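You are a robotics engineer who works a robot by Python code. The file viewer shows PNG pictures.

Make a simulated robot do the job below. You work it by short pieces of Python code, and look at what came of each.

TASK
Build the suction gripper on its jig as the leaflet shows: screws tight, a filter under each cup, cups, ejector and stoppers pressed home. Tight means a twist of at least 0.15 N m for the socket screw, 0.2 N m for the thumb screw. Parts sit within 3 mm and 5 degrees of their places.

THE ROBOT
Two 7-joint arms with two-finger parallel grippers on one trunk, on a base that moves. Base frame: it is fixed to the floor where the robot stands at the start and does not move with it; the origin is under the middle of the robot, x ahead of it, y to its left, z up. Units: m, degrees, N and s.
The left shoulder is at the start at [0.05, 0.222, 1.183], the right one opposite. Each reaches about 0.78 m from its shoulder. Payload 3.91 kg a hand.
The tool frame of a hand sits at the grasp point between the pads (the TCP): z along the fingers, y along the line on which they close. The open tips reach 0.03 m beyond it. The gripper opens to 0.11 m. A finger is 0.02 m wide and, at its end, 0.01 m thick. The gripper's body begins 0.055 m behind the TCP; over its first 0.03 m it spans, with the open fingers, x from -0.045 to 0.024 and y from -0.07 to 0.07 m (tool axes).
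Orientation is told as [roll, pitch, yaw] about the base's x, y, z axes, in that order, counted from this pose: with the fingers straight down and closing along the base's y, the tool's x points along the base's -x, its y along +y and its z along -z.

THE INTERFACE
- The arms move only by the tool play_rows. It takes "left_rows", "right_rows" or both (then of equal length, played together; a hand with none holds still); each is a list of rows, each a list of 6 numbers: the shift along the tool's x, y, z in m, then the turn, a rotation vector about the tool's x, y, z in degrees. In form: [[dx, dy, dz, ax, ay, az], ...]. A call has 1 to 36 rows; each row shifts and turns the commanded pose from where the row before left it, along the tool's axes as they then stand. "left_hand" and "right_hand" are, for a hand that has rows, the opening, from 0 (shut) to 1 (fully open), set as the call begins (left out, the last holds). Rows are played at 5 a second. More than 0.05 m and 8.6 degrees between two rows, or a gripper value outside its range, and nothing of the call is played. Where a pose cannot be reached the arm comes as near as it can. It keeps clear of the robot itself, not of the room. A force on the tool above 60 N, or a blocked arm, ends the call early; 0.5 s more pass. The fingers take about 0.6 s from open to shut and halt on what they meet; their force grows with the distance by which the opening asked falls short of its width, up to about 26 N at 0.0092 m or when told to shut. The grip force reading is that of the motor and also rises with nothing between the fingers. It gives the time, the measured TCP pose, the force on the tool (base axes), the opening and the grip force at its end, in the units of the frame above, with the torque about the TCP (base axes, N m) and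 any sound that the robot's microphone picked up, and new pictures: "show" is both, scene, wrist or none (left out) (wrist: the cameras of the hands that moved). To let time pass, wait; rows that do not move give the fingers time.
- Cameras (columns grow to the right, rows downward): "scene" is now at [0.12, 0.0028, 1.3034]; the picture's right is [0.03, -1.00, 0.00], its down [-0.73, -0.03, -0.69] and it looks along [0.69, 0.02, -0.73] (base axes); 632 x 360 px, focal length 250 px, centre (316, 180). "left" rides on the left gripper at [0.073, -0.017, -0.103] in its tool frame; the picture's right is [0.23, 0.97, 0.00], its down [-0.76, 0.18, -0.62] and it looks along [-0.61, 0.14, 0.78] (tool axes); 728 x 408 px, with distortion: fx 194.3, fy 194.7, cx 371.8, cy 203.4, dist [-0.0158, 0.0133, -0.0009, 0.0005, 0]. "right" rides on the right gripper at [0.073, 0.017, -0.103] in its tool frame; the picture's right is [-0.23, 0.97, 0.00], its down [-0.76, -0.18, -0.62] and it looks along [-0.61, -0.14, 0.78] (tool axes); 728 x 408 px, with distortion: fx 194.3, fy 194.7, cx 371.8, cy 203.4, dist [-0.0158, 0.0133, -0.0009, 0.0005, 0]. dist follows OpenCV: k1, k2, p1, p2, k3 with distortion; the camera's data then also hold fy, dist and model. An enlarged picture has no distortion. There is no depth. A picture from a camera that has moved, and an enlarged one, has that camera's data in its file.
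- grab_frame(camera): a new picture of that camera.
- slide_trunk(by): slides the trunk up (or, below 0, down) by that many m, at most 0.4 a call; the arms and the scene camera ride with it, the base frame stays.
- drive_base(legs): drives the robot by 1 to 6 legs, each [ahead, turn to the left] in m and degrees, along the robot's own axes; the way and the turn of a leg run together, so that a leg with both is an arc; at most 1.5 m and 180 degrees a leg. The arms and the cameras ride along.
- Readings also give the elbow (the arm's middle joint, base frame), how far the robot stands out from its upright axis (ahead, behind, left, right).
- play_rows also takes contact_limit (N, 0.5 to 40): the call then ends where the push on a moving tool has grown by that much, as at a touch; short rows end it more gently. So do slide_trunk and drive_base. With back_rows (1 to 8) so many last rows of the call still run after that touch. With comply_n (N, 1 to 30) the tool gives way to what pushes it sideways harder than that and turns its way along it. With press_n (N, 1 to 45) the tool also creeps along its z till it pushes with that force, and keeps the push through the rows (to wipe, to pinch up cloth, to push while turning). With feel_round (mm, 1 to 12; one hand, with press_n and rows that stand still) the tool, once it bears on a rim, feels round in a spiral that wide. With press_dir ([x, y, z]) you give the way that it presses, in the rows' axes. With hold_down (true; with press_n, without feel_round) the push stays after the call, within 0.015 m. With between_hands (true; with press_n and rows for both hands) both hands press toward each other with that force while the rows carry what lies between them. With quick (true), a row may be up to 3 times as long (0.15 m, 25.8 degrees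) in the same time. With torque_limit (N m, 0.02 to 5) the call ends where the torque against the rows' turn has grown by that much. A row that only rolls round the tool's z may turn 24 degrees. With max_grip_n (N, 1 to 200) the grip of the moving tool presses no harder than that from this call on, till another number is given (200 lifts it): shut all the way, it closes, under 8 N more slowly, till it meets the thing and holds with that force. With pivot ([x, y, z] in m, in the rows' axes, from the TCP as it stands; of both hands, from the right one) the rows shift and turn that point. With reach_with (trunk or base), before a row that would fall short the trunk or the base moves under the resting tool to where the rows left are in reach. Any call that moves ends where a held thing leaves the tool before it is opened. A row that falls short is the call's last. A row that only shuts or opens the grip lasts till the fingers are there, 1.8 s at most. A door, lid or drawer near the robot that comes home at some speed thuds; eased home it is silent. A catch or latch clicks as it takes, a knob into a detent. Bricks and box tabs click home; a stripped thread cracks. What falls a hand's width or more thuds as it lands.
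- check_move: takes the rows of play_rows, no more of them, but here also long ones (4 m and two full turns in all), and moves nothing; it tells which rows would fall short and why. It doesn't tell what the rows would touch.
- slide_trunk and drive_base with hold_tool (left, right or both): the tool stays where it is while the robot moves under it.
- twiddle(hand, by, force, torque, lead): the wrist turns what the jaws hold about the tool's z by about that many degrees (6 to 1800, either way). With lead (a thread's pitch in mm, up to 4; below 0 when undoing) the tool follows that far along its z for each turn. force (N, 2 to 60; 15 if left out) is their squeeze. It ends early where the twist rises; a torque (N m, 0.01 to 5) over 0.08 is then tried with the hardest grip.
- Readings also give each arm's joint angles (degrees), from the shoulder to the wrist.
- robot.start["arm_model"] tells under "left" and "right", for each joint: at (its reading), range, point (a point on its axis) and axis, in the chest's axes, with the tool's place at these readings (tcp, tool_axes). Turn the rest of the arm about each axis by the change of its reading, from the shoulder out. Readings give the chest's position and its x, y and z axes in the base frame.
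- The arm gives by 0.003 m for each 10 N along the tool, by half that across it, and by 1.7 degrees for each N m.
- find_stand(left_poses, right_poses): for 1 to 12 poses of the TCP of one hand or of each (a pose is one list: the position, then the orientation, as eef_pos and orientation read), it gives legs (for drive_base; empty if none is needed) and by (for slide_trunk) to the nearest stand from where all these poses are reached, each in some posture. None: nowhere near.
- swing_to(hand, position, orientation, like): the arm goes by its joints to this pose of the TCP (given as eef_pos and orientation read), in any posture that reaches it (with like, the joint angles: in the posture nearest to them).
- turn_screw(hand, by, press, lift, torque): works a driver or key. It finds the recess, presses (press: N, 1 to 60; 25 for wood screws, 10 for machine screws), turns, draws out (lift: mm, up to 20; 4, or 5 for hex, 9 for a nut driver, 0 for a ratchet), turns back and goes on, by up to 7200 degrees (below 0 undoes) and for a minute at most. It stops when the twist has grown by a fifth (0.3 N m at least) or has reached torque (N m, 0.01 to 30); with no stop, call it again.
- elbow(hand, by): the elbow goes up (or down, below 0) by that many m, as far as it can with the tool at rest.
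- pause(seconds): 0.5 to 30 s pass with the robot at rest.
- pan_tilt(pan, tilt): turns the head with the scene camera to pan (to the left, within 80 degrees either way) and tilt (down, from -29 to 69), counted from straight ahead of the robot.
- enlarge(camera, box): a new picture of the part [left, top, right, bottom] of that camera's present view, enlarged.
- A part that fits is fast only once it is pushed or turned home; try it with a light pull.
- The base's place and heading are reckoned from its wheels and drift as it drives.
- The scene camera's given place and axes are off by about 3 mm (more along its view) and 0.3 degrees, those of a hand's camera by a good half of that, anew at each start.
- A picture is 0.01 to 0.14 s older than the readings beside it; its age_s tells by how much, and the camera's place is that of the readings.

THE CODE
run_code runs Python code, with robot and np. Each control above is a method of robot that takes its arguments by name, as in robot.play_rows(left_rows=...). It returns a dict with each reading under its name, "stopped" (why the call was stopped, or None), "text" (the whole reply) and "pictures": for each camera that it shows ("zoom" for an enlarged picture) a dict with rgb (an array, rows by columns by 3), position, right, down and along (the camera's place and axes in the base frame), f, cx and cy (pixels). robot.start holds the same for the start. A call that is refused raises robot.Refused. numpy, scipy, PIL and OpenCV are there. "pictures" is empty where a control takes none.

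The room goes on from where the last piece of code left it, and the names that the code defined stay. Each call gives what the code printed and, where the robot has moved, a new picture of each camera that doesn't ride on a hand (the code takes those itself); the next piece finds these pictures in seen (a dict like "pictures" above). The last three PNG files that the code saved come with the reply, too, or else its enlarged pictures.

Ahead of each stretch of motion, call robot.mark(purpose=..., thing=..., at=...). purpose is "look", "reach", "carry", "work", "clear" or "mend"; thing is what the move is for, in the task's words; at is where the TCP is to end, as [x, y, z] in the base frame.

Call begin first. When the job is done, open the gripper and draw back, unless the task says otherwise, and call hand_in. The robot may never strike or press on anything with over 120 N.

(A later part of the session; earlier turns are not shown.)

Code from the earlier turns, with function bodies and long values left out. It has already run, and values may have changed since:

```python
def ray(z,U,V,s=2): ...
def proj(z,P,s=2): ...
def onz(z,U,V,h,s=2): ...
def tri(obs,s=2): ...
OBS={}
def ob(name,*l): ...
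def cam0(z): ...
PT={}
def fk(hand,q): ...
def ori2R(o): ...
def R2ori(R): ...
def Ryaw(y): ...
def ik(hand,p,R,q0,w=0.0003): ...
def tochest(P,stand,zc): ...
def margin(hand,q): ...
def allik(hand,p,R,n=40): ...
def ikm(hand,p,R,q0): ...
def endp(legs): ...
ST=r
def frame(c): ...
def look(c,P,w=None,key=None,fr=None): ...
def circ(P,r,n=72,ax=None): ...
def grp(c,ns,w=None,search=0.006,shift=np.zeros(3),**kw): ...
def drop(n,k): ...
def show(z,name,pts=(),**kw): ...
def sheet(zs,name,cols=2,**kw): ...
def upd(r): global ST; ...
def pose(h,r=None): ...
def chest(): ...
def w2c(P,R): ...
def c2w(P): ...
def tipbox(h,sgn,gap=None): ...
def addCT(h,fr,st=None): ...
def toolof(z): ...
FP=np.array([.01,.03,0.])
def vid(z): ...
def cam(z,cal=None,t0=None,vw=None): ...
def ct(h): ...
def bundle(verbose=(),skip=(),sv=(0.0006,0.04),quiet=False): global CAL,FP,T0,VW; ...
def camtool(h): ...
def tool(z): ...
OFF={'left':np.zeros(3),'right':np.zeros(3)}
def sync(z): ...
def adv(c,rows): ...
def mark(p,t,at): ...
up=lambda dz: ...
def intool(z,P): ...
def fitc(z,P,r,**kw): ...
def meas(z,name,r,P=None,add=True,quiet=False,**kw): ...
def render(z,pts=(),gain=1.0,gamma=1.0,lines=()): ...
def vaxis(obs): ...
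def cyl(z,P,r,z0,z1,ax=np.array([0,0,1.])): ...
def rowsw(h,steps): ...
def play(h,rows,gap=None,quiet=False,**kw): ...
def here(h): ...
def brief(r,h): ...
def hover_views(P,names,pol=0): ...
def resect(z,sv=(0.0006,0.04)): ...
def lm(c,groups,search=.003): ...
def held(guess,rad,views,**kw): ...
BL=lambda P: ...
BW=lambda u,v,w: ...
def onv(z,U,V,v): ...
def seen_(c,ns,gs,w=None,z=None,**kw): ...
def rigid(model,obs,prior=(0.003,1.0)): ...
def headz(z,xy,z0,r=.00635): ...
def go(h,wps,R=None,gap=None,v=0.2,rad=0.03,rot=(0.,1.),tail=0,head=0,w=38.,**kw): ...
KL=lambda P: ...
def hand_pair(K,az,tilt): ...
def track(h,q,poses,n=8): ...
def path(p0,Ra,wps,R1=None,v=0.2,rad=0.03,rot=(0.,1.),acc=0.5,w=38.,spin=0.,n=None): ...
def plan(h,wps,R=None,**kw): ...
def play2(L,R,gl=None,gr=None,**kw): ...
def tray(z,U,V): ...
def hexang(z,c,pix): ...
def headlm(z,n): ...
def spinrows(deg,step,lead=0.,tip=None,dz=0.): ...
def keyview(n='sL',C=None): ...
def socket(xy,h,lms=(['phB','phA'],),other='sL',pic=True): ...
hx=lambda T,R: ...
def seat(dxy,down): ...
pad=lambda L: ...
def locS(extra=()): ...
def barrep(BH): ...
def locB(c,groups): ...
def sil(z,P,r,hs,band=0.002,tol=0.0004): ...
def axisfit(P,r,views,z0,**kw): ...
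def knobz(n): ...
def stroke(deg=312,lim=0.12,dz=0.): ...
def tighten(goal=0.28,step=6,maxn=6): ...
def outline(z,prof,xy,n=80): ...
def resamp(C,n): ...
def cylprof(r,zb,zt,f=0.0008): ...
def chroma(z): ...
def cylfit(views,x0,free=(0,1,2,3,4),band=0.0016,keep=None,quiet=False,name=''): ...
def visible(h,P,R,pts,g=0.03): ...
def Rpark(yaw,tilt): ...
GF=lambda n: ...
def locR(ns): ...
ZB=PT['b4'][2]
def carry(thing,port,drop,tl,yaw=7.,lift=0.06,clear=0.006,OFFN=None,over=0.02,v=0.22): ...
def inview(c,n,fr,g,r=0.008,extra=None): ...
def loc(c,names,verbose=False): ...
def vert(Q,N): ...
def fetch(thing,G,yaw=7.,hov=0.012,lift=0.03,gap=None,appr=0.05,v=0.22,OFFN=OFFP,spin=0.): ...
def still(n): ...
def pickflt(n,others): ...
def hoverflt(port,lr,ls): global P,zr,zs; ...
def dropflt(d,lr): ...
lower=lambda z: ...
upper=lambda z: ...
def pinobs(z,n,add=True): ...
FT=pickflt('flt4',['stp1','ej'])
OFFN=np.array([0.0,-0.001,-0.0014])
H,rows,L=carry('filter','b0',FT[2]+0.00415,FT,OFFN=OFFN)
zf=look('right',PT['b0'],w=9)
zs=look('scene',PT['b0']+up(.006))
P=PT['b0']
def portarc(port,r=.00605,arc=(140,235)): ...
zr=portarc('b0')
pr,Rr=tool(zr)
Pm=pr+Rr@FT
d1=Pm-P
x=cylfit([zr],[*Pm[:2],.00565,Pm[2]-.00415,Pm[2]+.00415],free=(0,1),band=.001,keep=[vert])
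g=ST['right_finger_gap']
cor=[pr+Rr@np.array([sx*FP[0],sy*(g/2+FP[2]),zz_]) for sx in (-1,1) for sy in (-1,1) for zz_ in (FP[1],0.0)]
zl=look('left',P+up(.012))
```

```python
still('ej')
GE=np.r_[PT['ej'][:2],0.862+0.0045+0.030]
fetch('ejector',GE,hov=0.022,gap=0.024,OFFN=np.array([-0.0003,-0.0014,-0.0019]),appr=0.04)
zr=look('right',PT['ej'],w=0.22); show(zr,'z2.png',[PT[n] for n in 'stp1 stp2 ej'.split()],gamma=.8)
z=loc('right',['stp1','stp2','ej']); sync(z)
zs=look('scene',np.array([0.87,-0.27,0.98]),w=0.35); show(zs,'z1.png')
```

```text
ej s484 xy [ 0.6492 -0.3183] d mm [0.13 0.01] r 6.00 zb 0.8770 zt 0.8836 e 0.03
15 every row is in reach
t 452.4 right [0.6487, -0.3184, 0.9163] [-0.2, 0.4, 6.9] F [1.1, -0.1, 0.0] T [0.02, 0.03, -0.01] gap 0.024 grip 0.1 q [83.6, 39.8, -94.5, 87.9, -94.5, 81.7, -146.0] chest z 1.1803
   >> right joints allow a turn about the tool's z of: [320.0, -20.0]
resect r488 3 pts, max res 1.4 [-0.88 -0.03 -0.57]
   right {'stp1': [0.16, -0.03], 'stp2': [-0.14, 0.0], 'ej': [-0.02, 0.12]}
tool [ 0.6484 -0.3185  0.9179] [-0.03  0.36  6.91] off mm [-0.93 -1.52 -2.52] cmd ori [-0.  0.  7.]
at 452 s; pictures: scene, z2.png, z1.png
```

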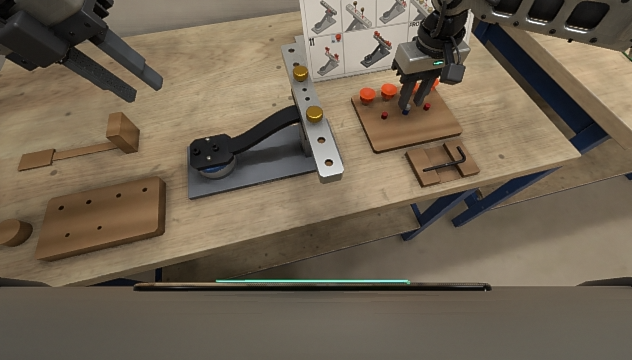

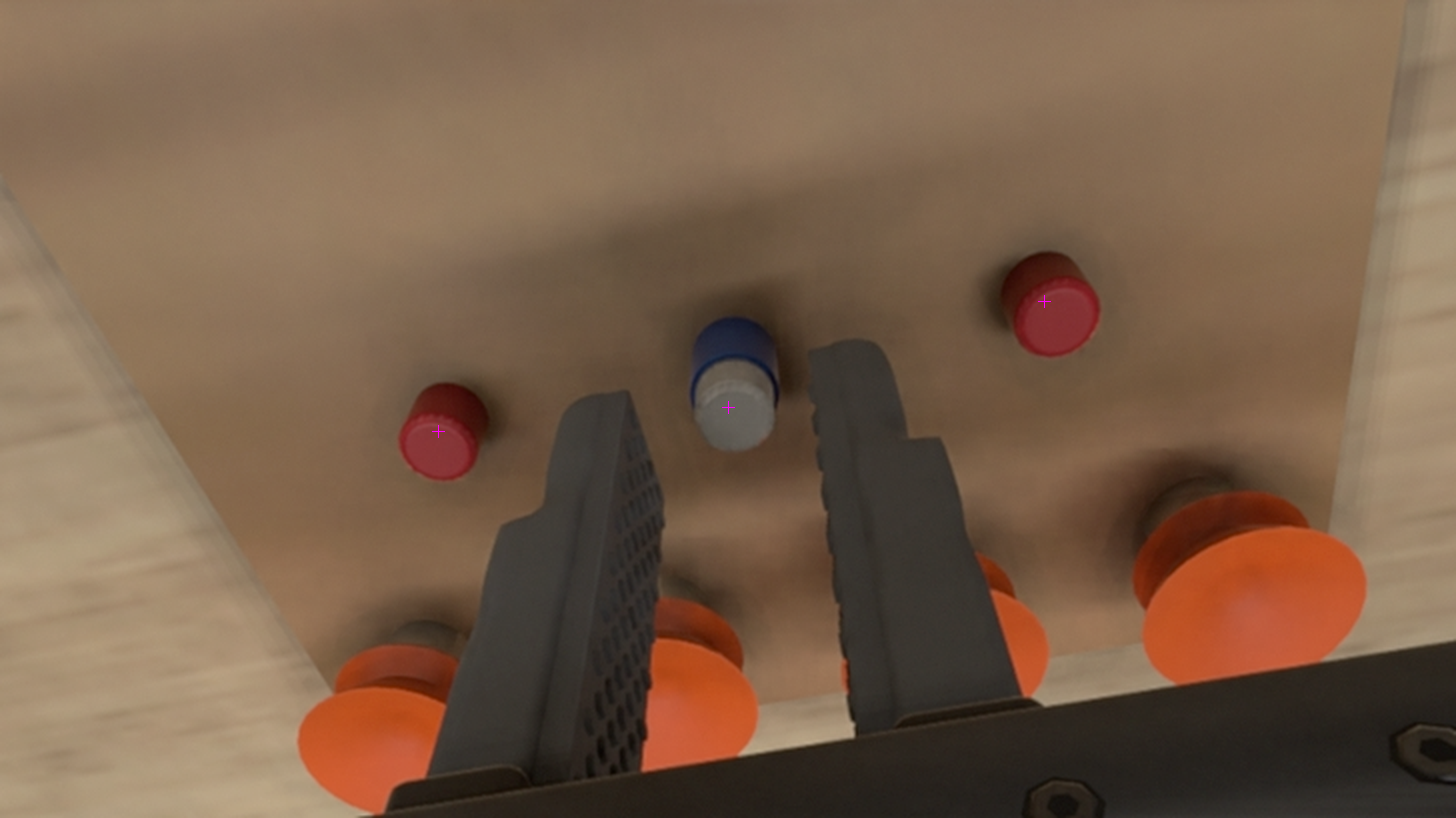

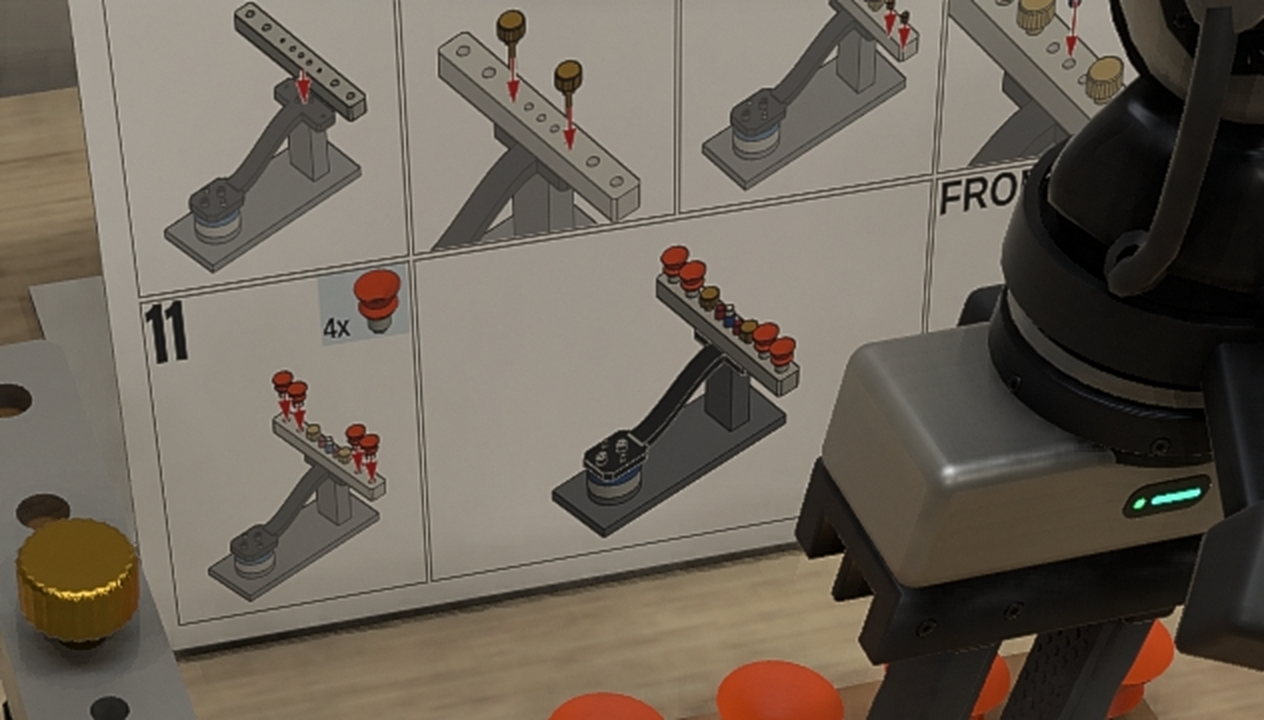

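```python
mark('reach','ejector',GE)
go('right',[GE+up(.008),GE],v=0.07,rad=0.006,quiet=True)
play('right',[[0]*6],gap=0,max_grip_n=200)
z=loc('right',['stp1','stp2']); sync(z)
zr=look('right',PT['ej']); Pf=pinobs(zr,'ej',add=False); FT=intool(zr,Pf); SH=intool(zr,np.r_[Pf[:2],0.862]); print(FT*1000,SH*1000)
assert 0.011<ST['right_finger_gap']<0.014
OFFN=np.array([0.0,-0.0012,-0.0018])
H,rows,L=carry('ejector','b4',SH[2]+0.012,FT,OFFN=OFFN,clear=0.005,lift=0.07); print(L)
mark('carry','ejector',H)
play('right',rows+[[0]*6]); OFF['right']=OFFN.copy()
P=PT['b4']
zr=look('right',P+up(.012)); zs=look('scene',P+up(.012)); zl=look('left',P+up(.012))
pts=[P+up(h) for h in (0,.005,.01,.017)]
show(zr,'z1.png',pts,gamma=.7);show(zs,'z2.png',pts,gamma=.7); show(zl,'z3.png',pts,gamma=.7)
```

```text
t 453.9 right [0.6482, -0.318, 0.8969] [-0.1, 0.3, 6.9] F [0.3, -0.2, -0.3] T [-0.03, 0.01, -0.02] gap 0.0128 grip 26.0 q [81.5, 39.2, -95.2, 86.6, -96.0, 79.4, -146.4] chest z 1.1803
   >> right joints allow a turn about the tool's z of: [320.0, -20.0]
resect r491 2 pts, max res 0.2 [-1.19  0.26  0.29]
   right {'stp1': [-0.01, 0.02], 'stp2': [0.01, 0.0]}
tool [ 0.6493 -0.3187  0.8969] [-0.08  0.4   7.03] off mm [-0.69 -1.87 -2.15] cmd ori [-0.  0.  7.]
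ej r492 xy [ 0.6493 -0.3187] d mm [ 0.23 -0.38] r 6.00 zb 0.8770 zt 0.8836 e 0.03
[-0.0951  0.0018 16.564 ] [-0.2217  0.0285 34.8636]
13 every row is in reach
[[0.649, -0.319, 0.909], [0.649, -0.319, 0.936], [0.648, -0.315, 0.958], [0.644, -0.303, 0.975], [0.637, -0.281, 0.99], [0.626, -0.246, 1.011], [0.615, -0.211, 1.032], [0.606, -0.18, 1.048], [0.6, -0.153, 1.056], [0.596, -0.127, 1.058], [0.593, -0.107, 1.057], [0.592, -0.1, 1.046], [0.592, -0.099, 1.038]]
t 456.9 right [0.5917, -0.0985, 1.0392] [0.2, 0.2, 7.0] F [0.1, -0.7, -0.9] T [-0.01, -0.04, 0.03] gap 0.0128 grip 26.2 q [95.3, 12.9, -88.2, 93.6, -84.4, 92.6, -113.6] chest z 1.1859
   >> right joints allow a turn about the tool's z of: [290.0, -50.0]
at 457 s; pictures: scene, z1.png, z2.png, z3.png
```

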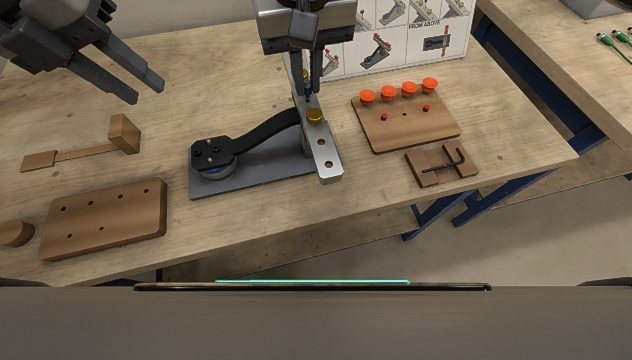

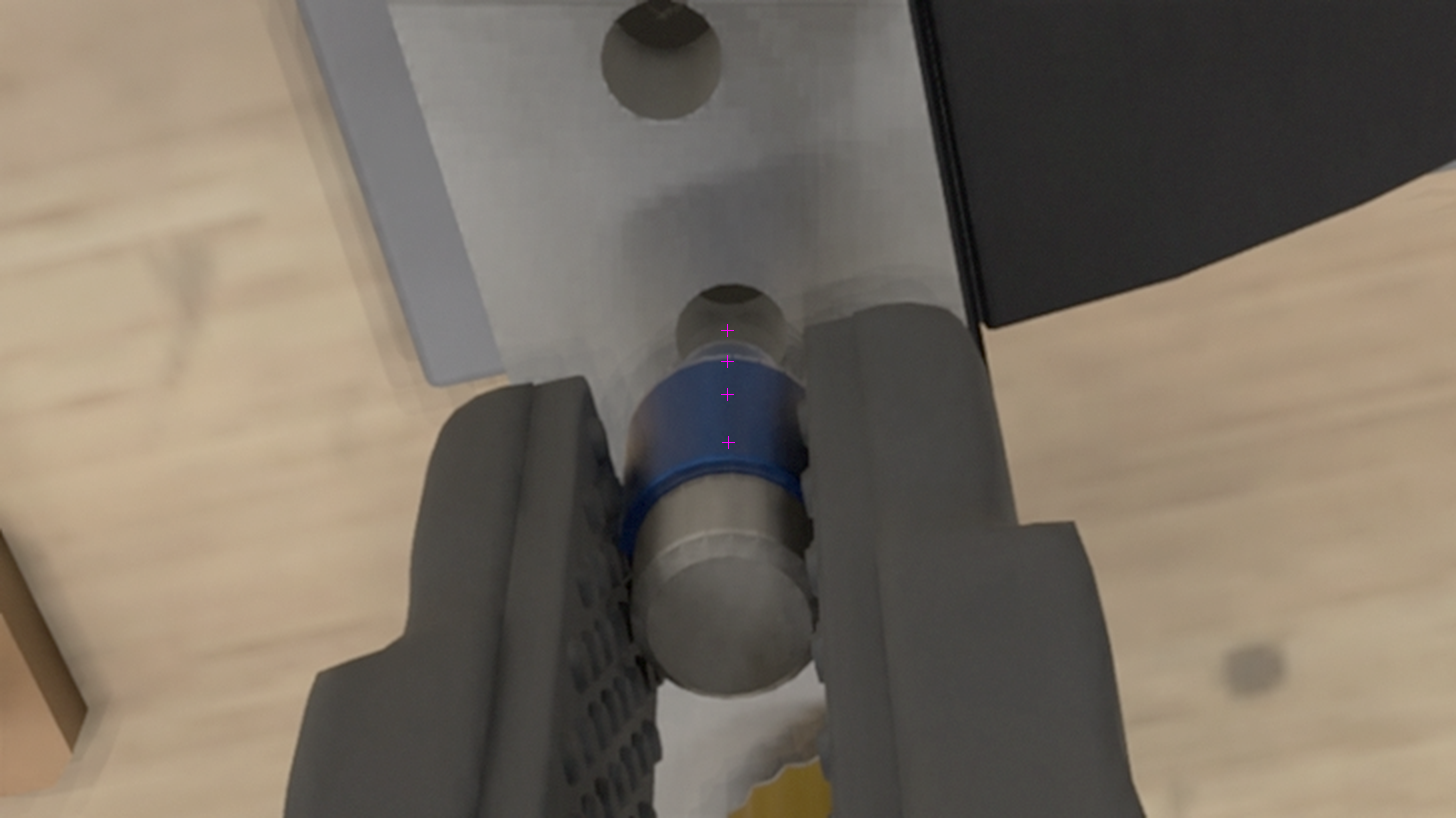

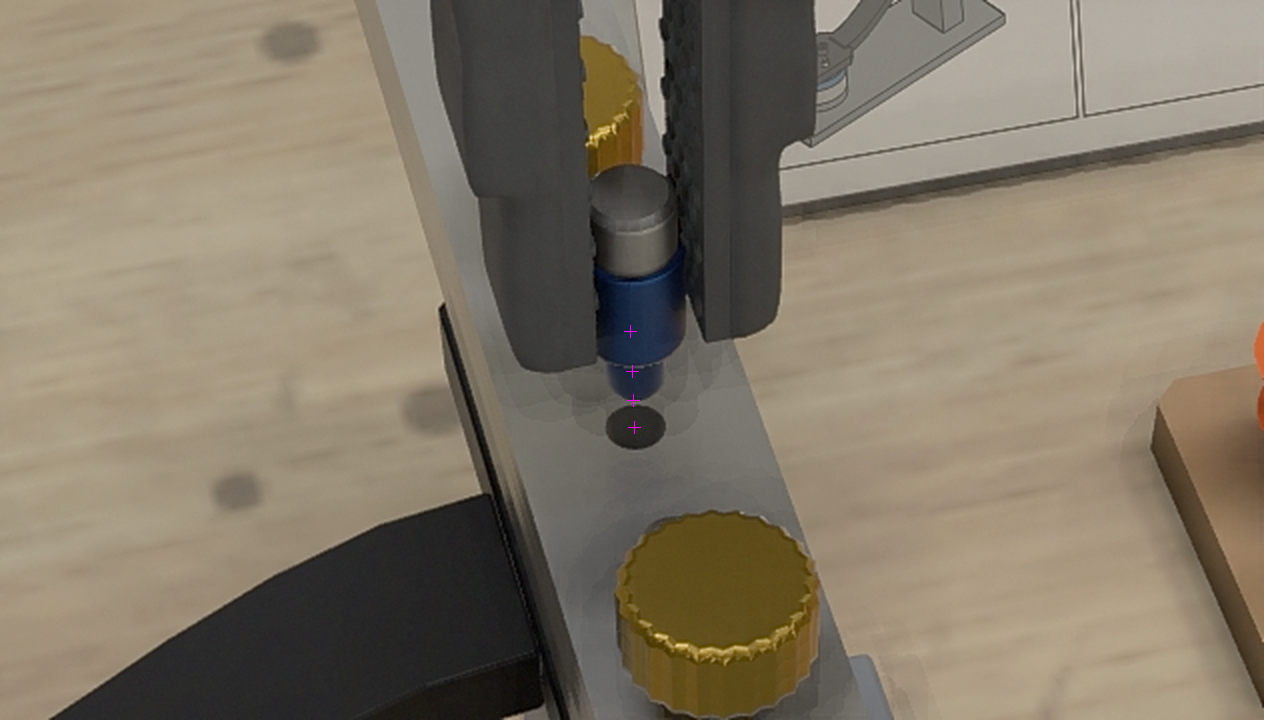

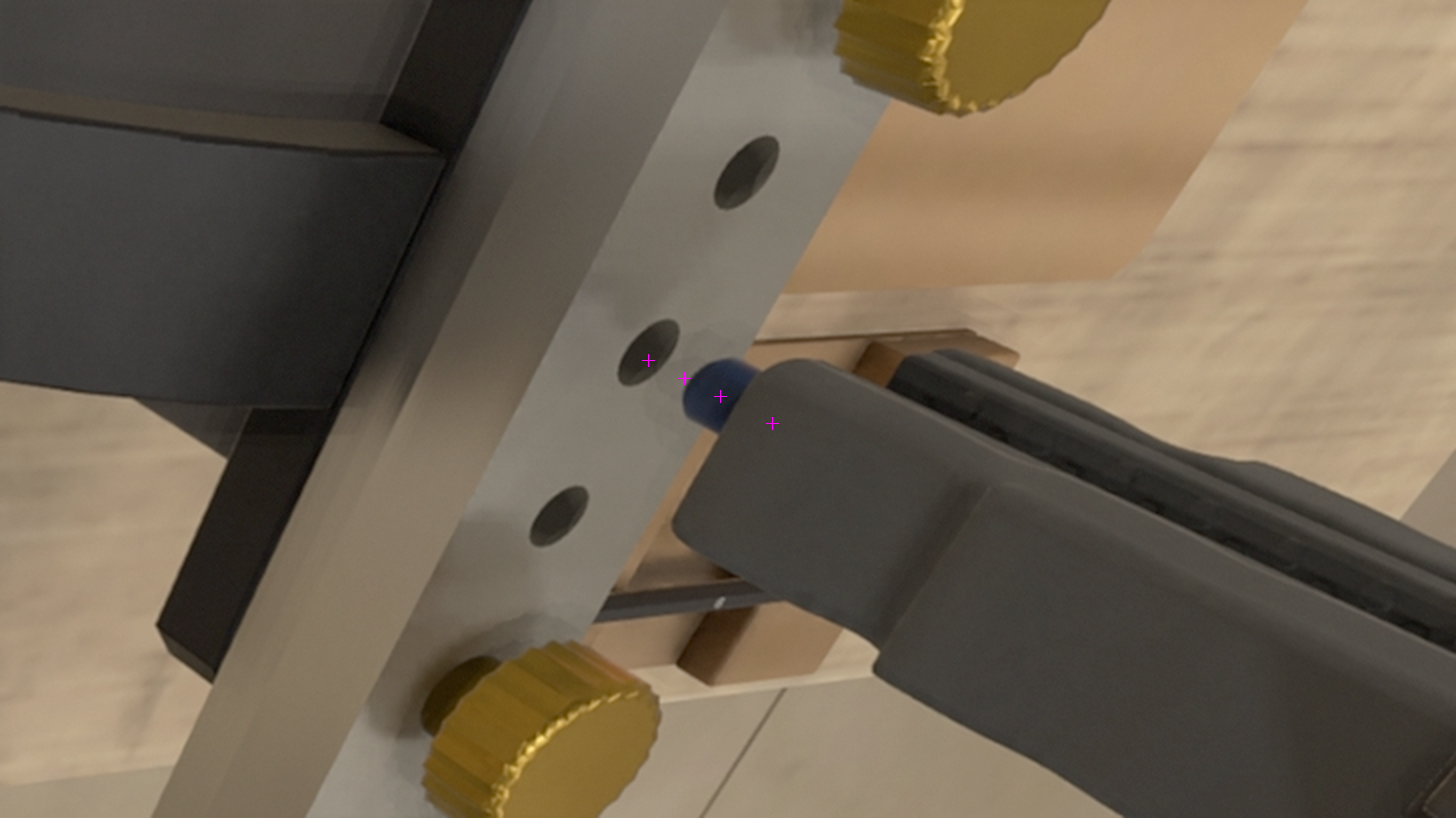

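```python
z=loc('right',['b3','cup1','cup2','stp1','stp2','sR']); sync(z)
loc('scene',['b0','b1','b4','cup1','cup3','sR']); loc('left',['b1','b3','b4','b5','b7','sR'])
pr,Rr=tool(z); print('by hand camera: shoulder - hole',((pr+Rr@SH-P)*1000).round(2))
for zz_,hs in ((zs,[.0095,.0105]),(zl,[.0095,.0105,.0115])):
    s=sil(zz_,P,.00385,ZB+np.array(hs),band=.0015); print(zz_['key'],s[0][1][:2].round(2),[(round(float(o[2])*1000,2),round(float(o[3])*1000,2)) for o in s])
show(zs,'z2.png',pts,gamma=.7); show(zl,'z3.png',pts,gamma=.7)
```

```text
resect r501 6 pts, max res 0.9 [-0.28 -0.38 -0.04]
   right {'b3': [0.03, 0.0], 'cup1': [0.0, 0.05], 'cup2': [-0.1, 0.01], 'stp1': [0.14, -0.02], 'stp2': [-0.03, -0.04], 'sR': [-0.03, -0.02]}
tool [ 0.5929 -0.0988  1.0391] [0.18 0.18 6.89] off mm [-0.18 -1.57 -1.54] cmd ori [-0.  0.  7.]
resect s507 6 pts, max res 0.7 [-0.27  0.1  -0.16]
   scene {'b0': [-0.04, -0.06], 'b1': [0.01, -0.02], 'b4': [0.14, 0.03], 'cup1': [0.05, 0.04], 'cup3': [-0.07, 0.06], 'sR': [-0.08, -0.04]}
resect l513 6 pts, max res 1.3 [0.29 0.47 0.41]
   left {'b1': [-0.07, -0.03], 'b3': [-0.01, 0.02], 'b4': [0.01, -0.02], 'b5': [0.09, 0.1], 'b7': [0.07, 0.13], 'sR': [-0.16, -0.08]}
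by hand camera: shoulder - hole [-0.18 -0.23 17.27]
s494 [0.09 1.  ] [(-0.32, 3.69), (-0.35, 3.69)]
l495 [ 0.98 -0.2 ] [(-0.33, 3.71), (-0.3, 3.75), (-0.32, 3.76)]
at 457 s; pictures: z2.png, z3.png
```

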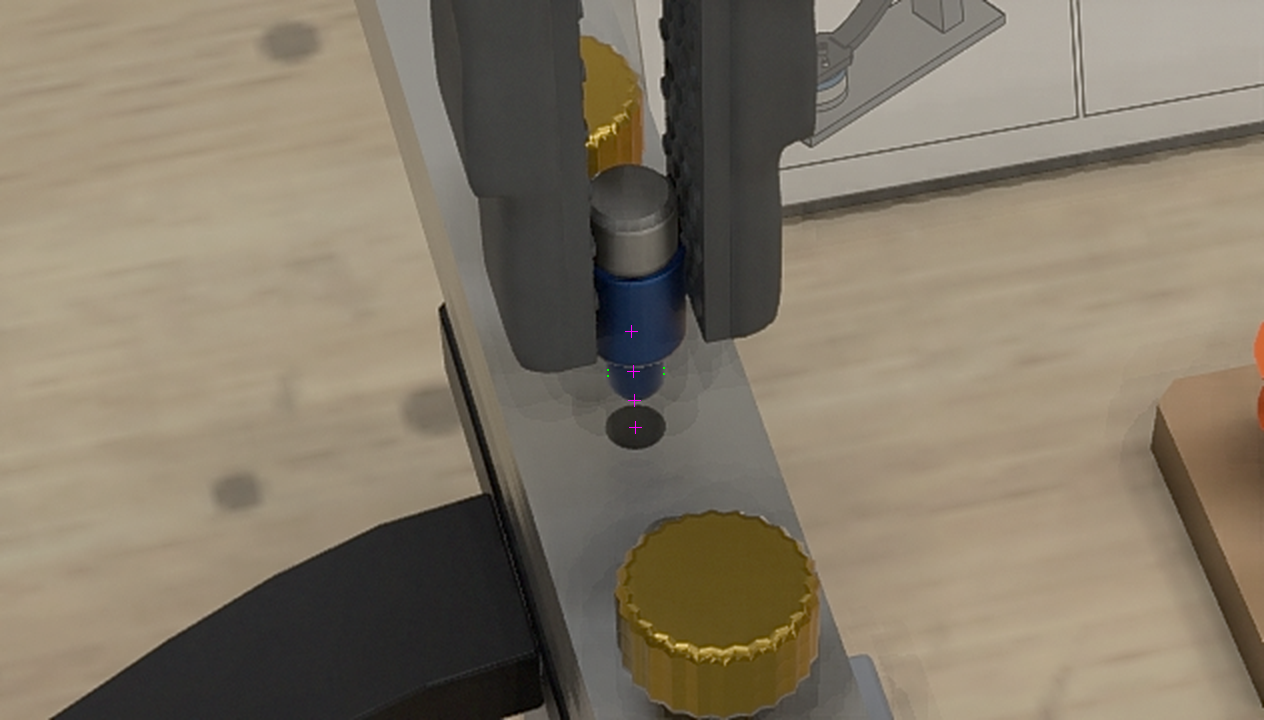

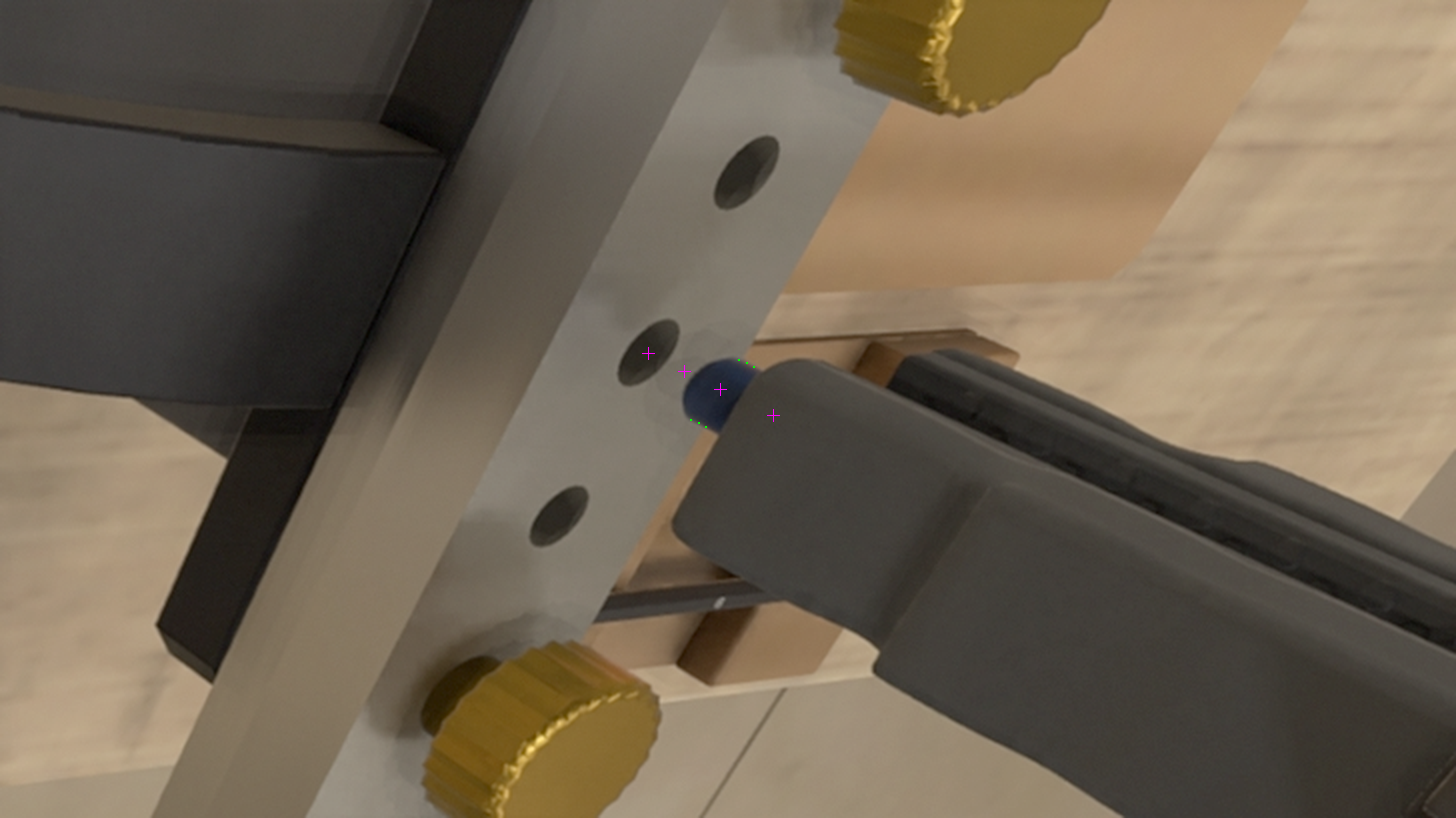

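```python
c1=np.array([.00033,.0003,0]); p0=here('right')
mark('carry','ejector',p0+c1+up(-.0173))
r=play('right',rowsw('right',[c1+up(-.003),up(-.003),up(-.0025),up(-.0025),up(-.0025),up(-.002),up(-.002),up(-.0015)]),contact_limit=4)
z=loc('right',['b3','cup1','cup2','stp1','stp2','sR']); sync(z)
pr,Rr=tool(z); print('shoulder - hole',((pr+Rr@SH-P)*1000).round(2))
zs=look('scene',P+up(.008)); zl=look('left',P+up(.008)); show(zs,'z2.png',[P],gamma=.7); show(zl,'z3.png',[P],gamma=.7)
```

```text
t 459.3 right [0.5928, -0.0976, 1.0203] [0.1, 0.2, 7.0] F [-1.7, -1.7, -1.0] T [-0.07, 0.02, -0.01] gap 0.0128 grip 25.8 q [93.7, 12.8, -89.5, 93.8, -86.1, 91.1, -113.6] chest z 1.1858
   >> right joints allow a turn about the tool's z of: [290.0, -50.0] | heard: snap | stopped in row 8 (right hand): the force on the tool changed by as much as was asked; the commanded pose now lies on the row's line, as far along as the tool got
resect r519 6 pts, max res 1.3 [0.24 0.77 0.06]
   right {'b3': [0.01, -0.02], 'cup1': [-0.04, 0.11], 'cup2': [-0.08, -0.01], 'stp1': [0.2, -0.09], 'stp2': [-0.01, -0.0], 'sR': [-0.08, -0.05]}
tool [ 0.5933 -0.0985  1.0216] [0.09 0.24 6.94] off mm [-0.06 -1.56 -0.26] cmd ori [-0.  0.  7.]
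shoulder - hole [ 0.24  0.02 -0.24]
at 459 s; pictures: scene, z2.png, z3.png
```

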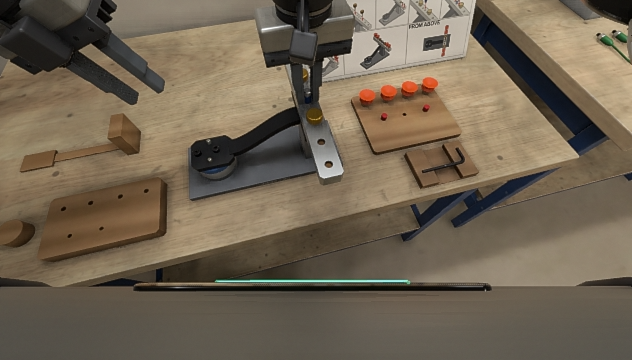

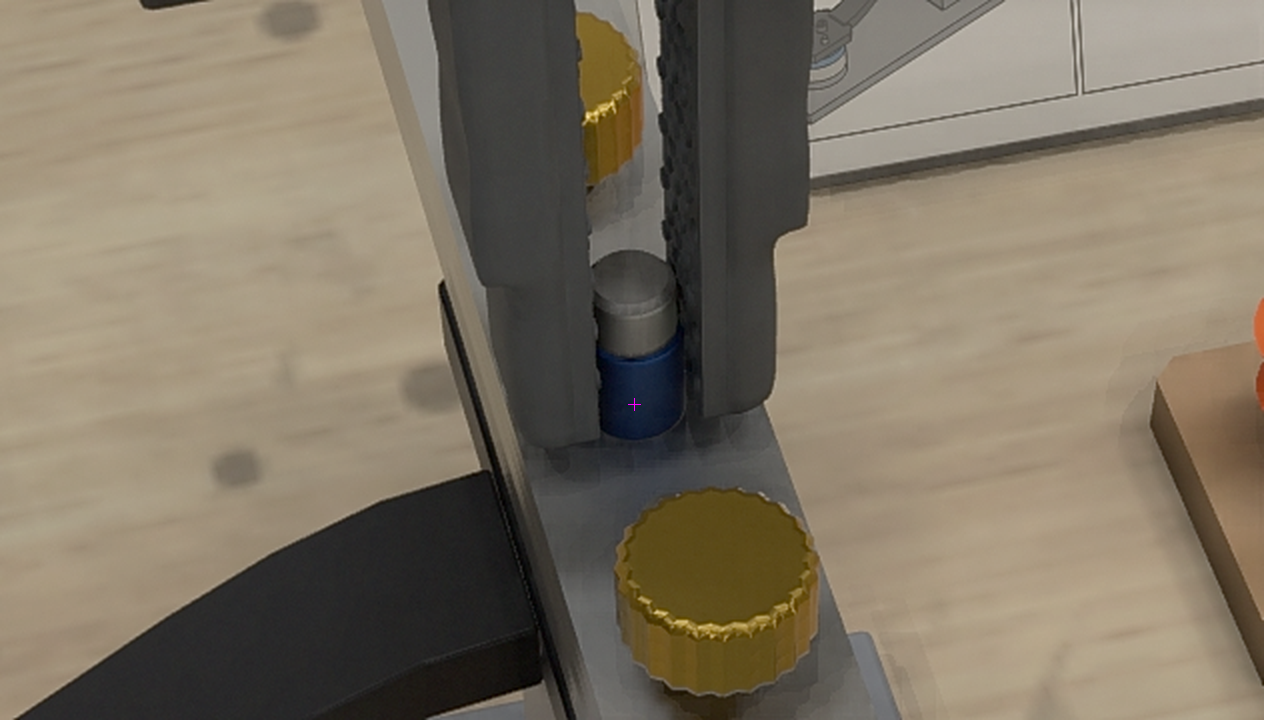

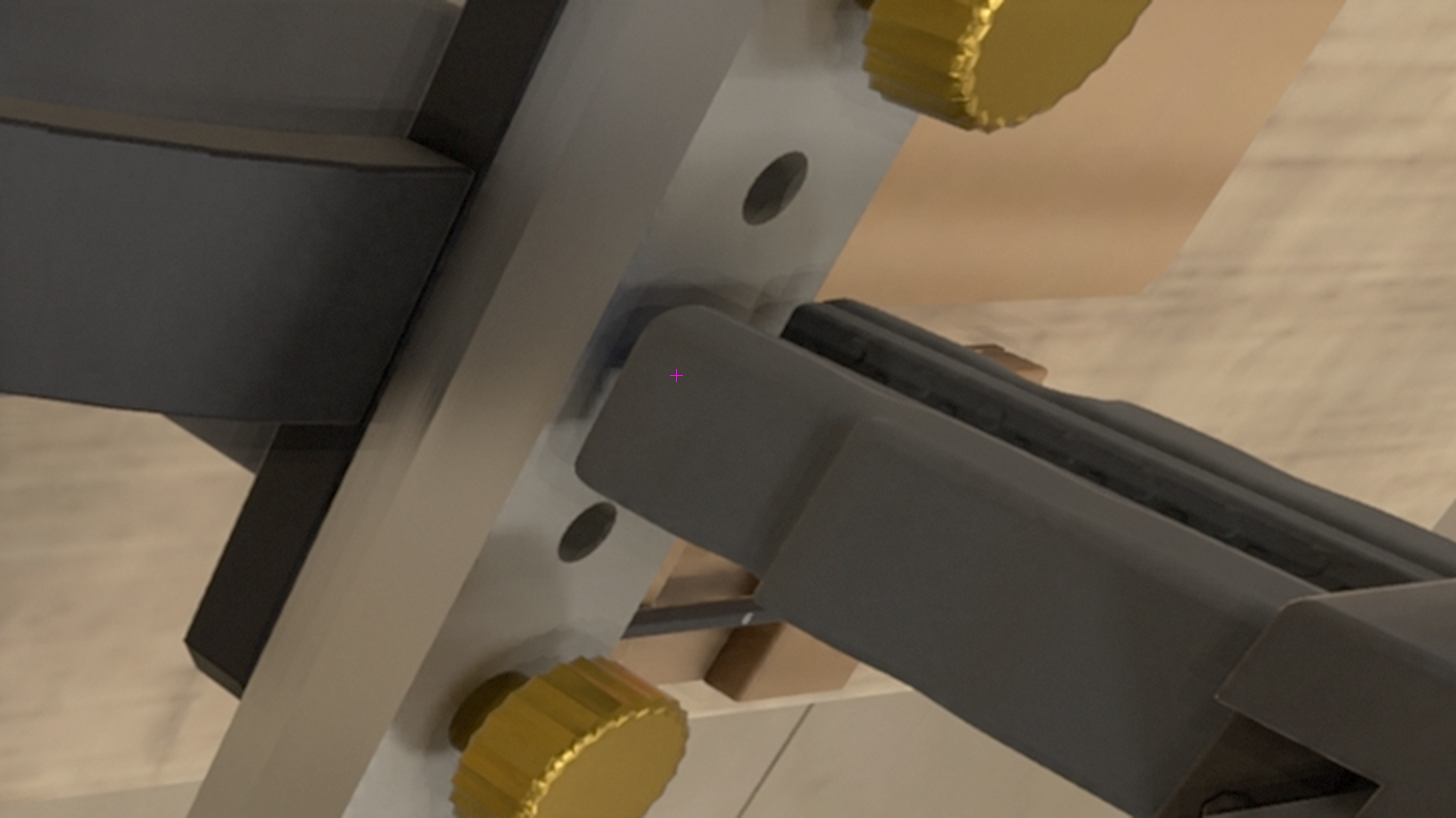

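```python
def presspull(thing,push=0.003,pull=0.0012):
    mark('work',thing,here('right'))
    r=play('right',rowsw('right',[up(-push/2)]*2)+[[0]*6]*2,quiet=True); print('press F',r['right_wrist_force'],r['right_eef_pos'],[l for l in r['text'].split('\n') if 'heard' in l or 'stopped' in l])
    r=play('right',rowsw('right',[up(push),up(pull)])+[[0]*6]*2,quiet=True); print('pull F',r['right_wrist_force'],r['right_eef_pos'],[l for l in r['text'].split('\n') if 'heard' in l or 'stopped' in l])
    return r
r=presspull('ejector')
z=loc('right',['b3','cup1','cup2','stp1','stp2','sR']); sync(z)
pr,Rr=tool(z); print('shoulder - hole',((pr+Rr@SH-P)*1000).round(2))
zs=look('scene',P+up(.008)); show(zs,'z2.png',[P],gamma=.7)
```

```text
press F [0.1, -0.5, 4.9] [0.5927, -0.0977, 1.0203] []
pull F [-0.1, 0.5, -5.4] [0.5928, -0.0977, 1.0203] []
resect r527 6 pts, max res 1.4 [0.25 0.72 0.13]
   right {'b3': [0.03, -0.01], 'cup1': [-0.06, 0.09], 'cup2': [-0.11, 0.05], 'stp1': [0.21, -0.12], 'stp2': [-0.0, -0.01], 'sR': [-0.09, -0.05]}
tool [ 0.5933 -0.0985  1.0216] [0.12 0.24 6.95] off mm [-0.07 -1.59 -1.46] cmd ori [-0.  0.  7.]
shoulder - hole [ 0.22  0.01 -0.24]
at 461 s; pictures: scene, z2.png
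```

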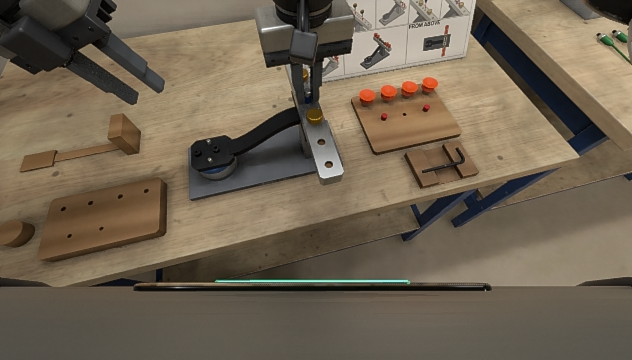

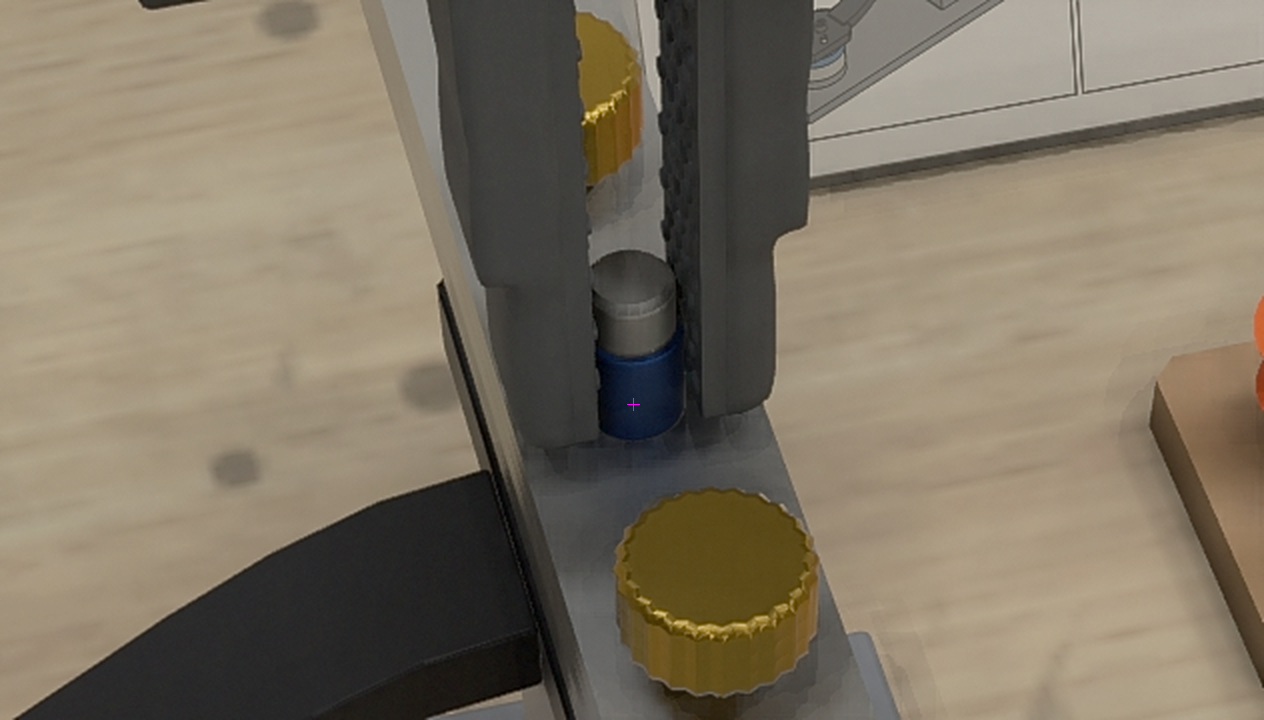

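```python
still('stp1')
mark('clear','ejector',here('right')+up(.035))
play('right',[[0]*6],gap=0.023,quiet=True)
GS=lambda n:np.r_[PT[n][:2],0.862+0.004+0.030]
fetch('stopper',GS('stp1'),hov=0.014,lift=0.038,OFFN=np.array([-0.0005,-0.0015,-0.0021]),appr=0.045)
zr=look('right',PT['stp1'],w=0.3); show(zr,'z2.png',[PT[n] for n in 'stp1 stp2 ej'.split()],gamma=.8)
zl=look('left',PT['b4']+up(.008)); show(zl,'z3.png',[PT['b4']],gamma=.7)
```

```text
stp1 s529 xy [ 0.6434 -0.2686] d mm [ 0.34 -0.02] r 6.30 zb 0.8615 zt 0.8735 e 0.03
14 every row is in reach
t 465.4 right [0.6443, -0.2688, 0.9117] [0.1, 0.2, 7.0] F [0.5, 1.1, -0.9] T [-0.01, -0.03, 0.03] gap 0.0224 grip 0.1 q [81.7, 34.2, -93.8, 89.1, -96.6, 81.5, -139.0] chest z 1.1859
   >> right joints allow a turn about the tool's z of: [310.0, -30.0]
at 465 s; pictures: scene, z2.png, z3.png
```

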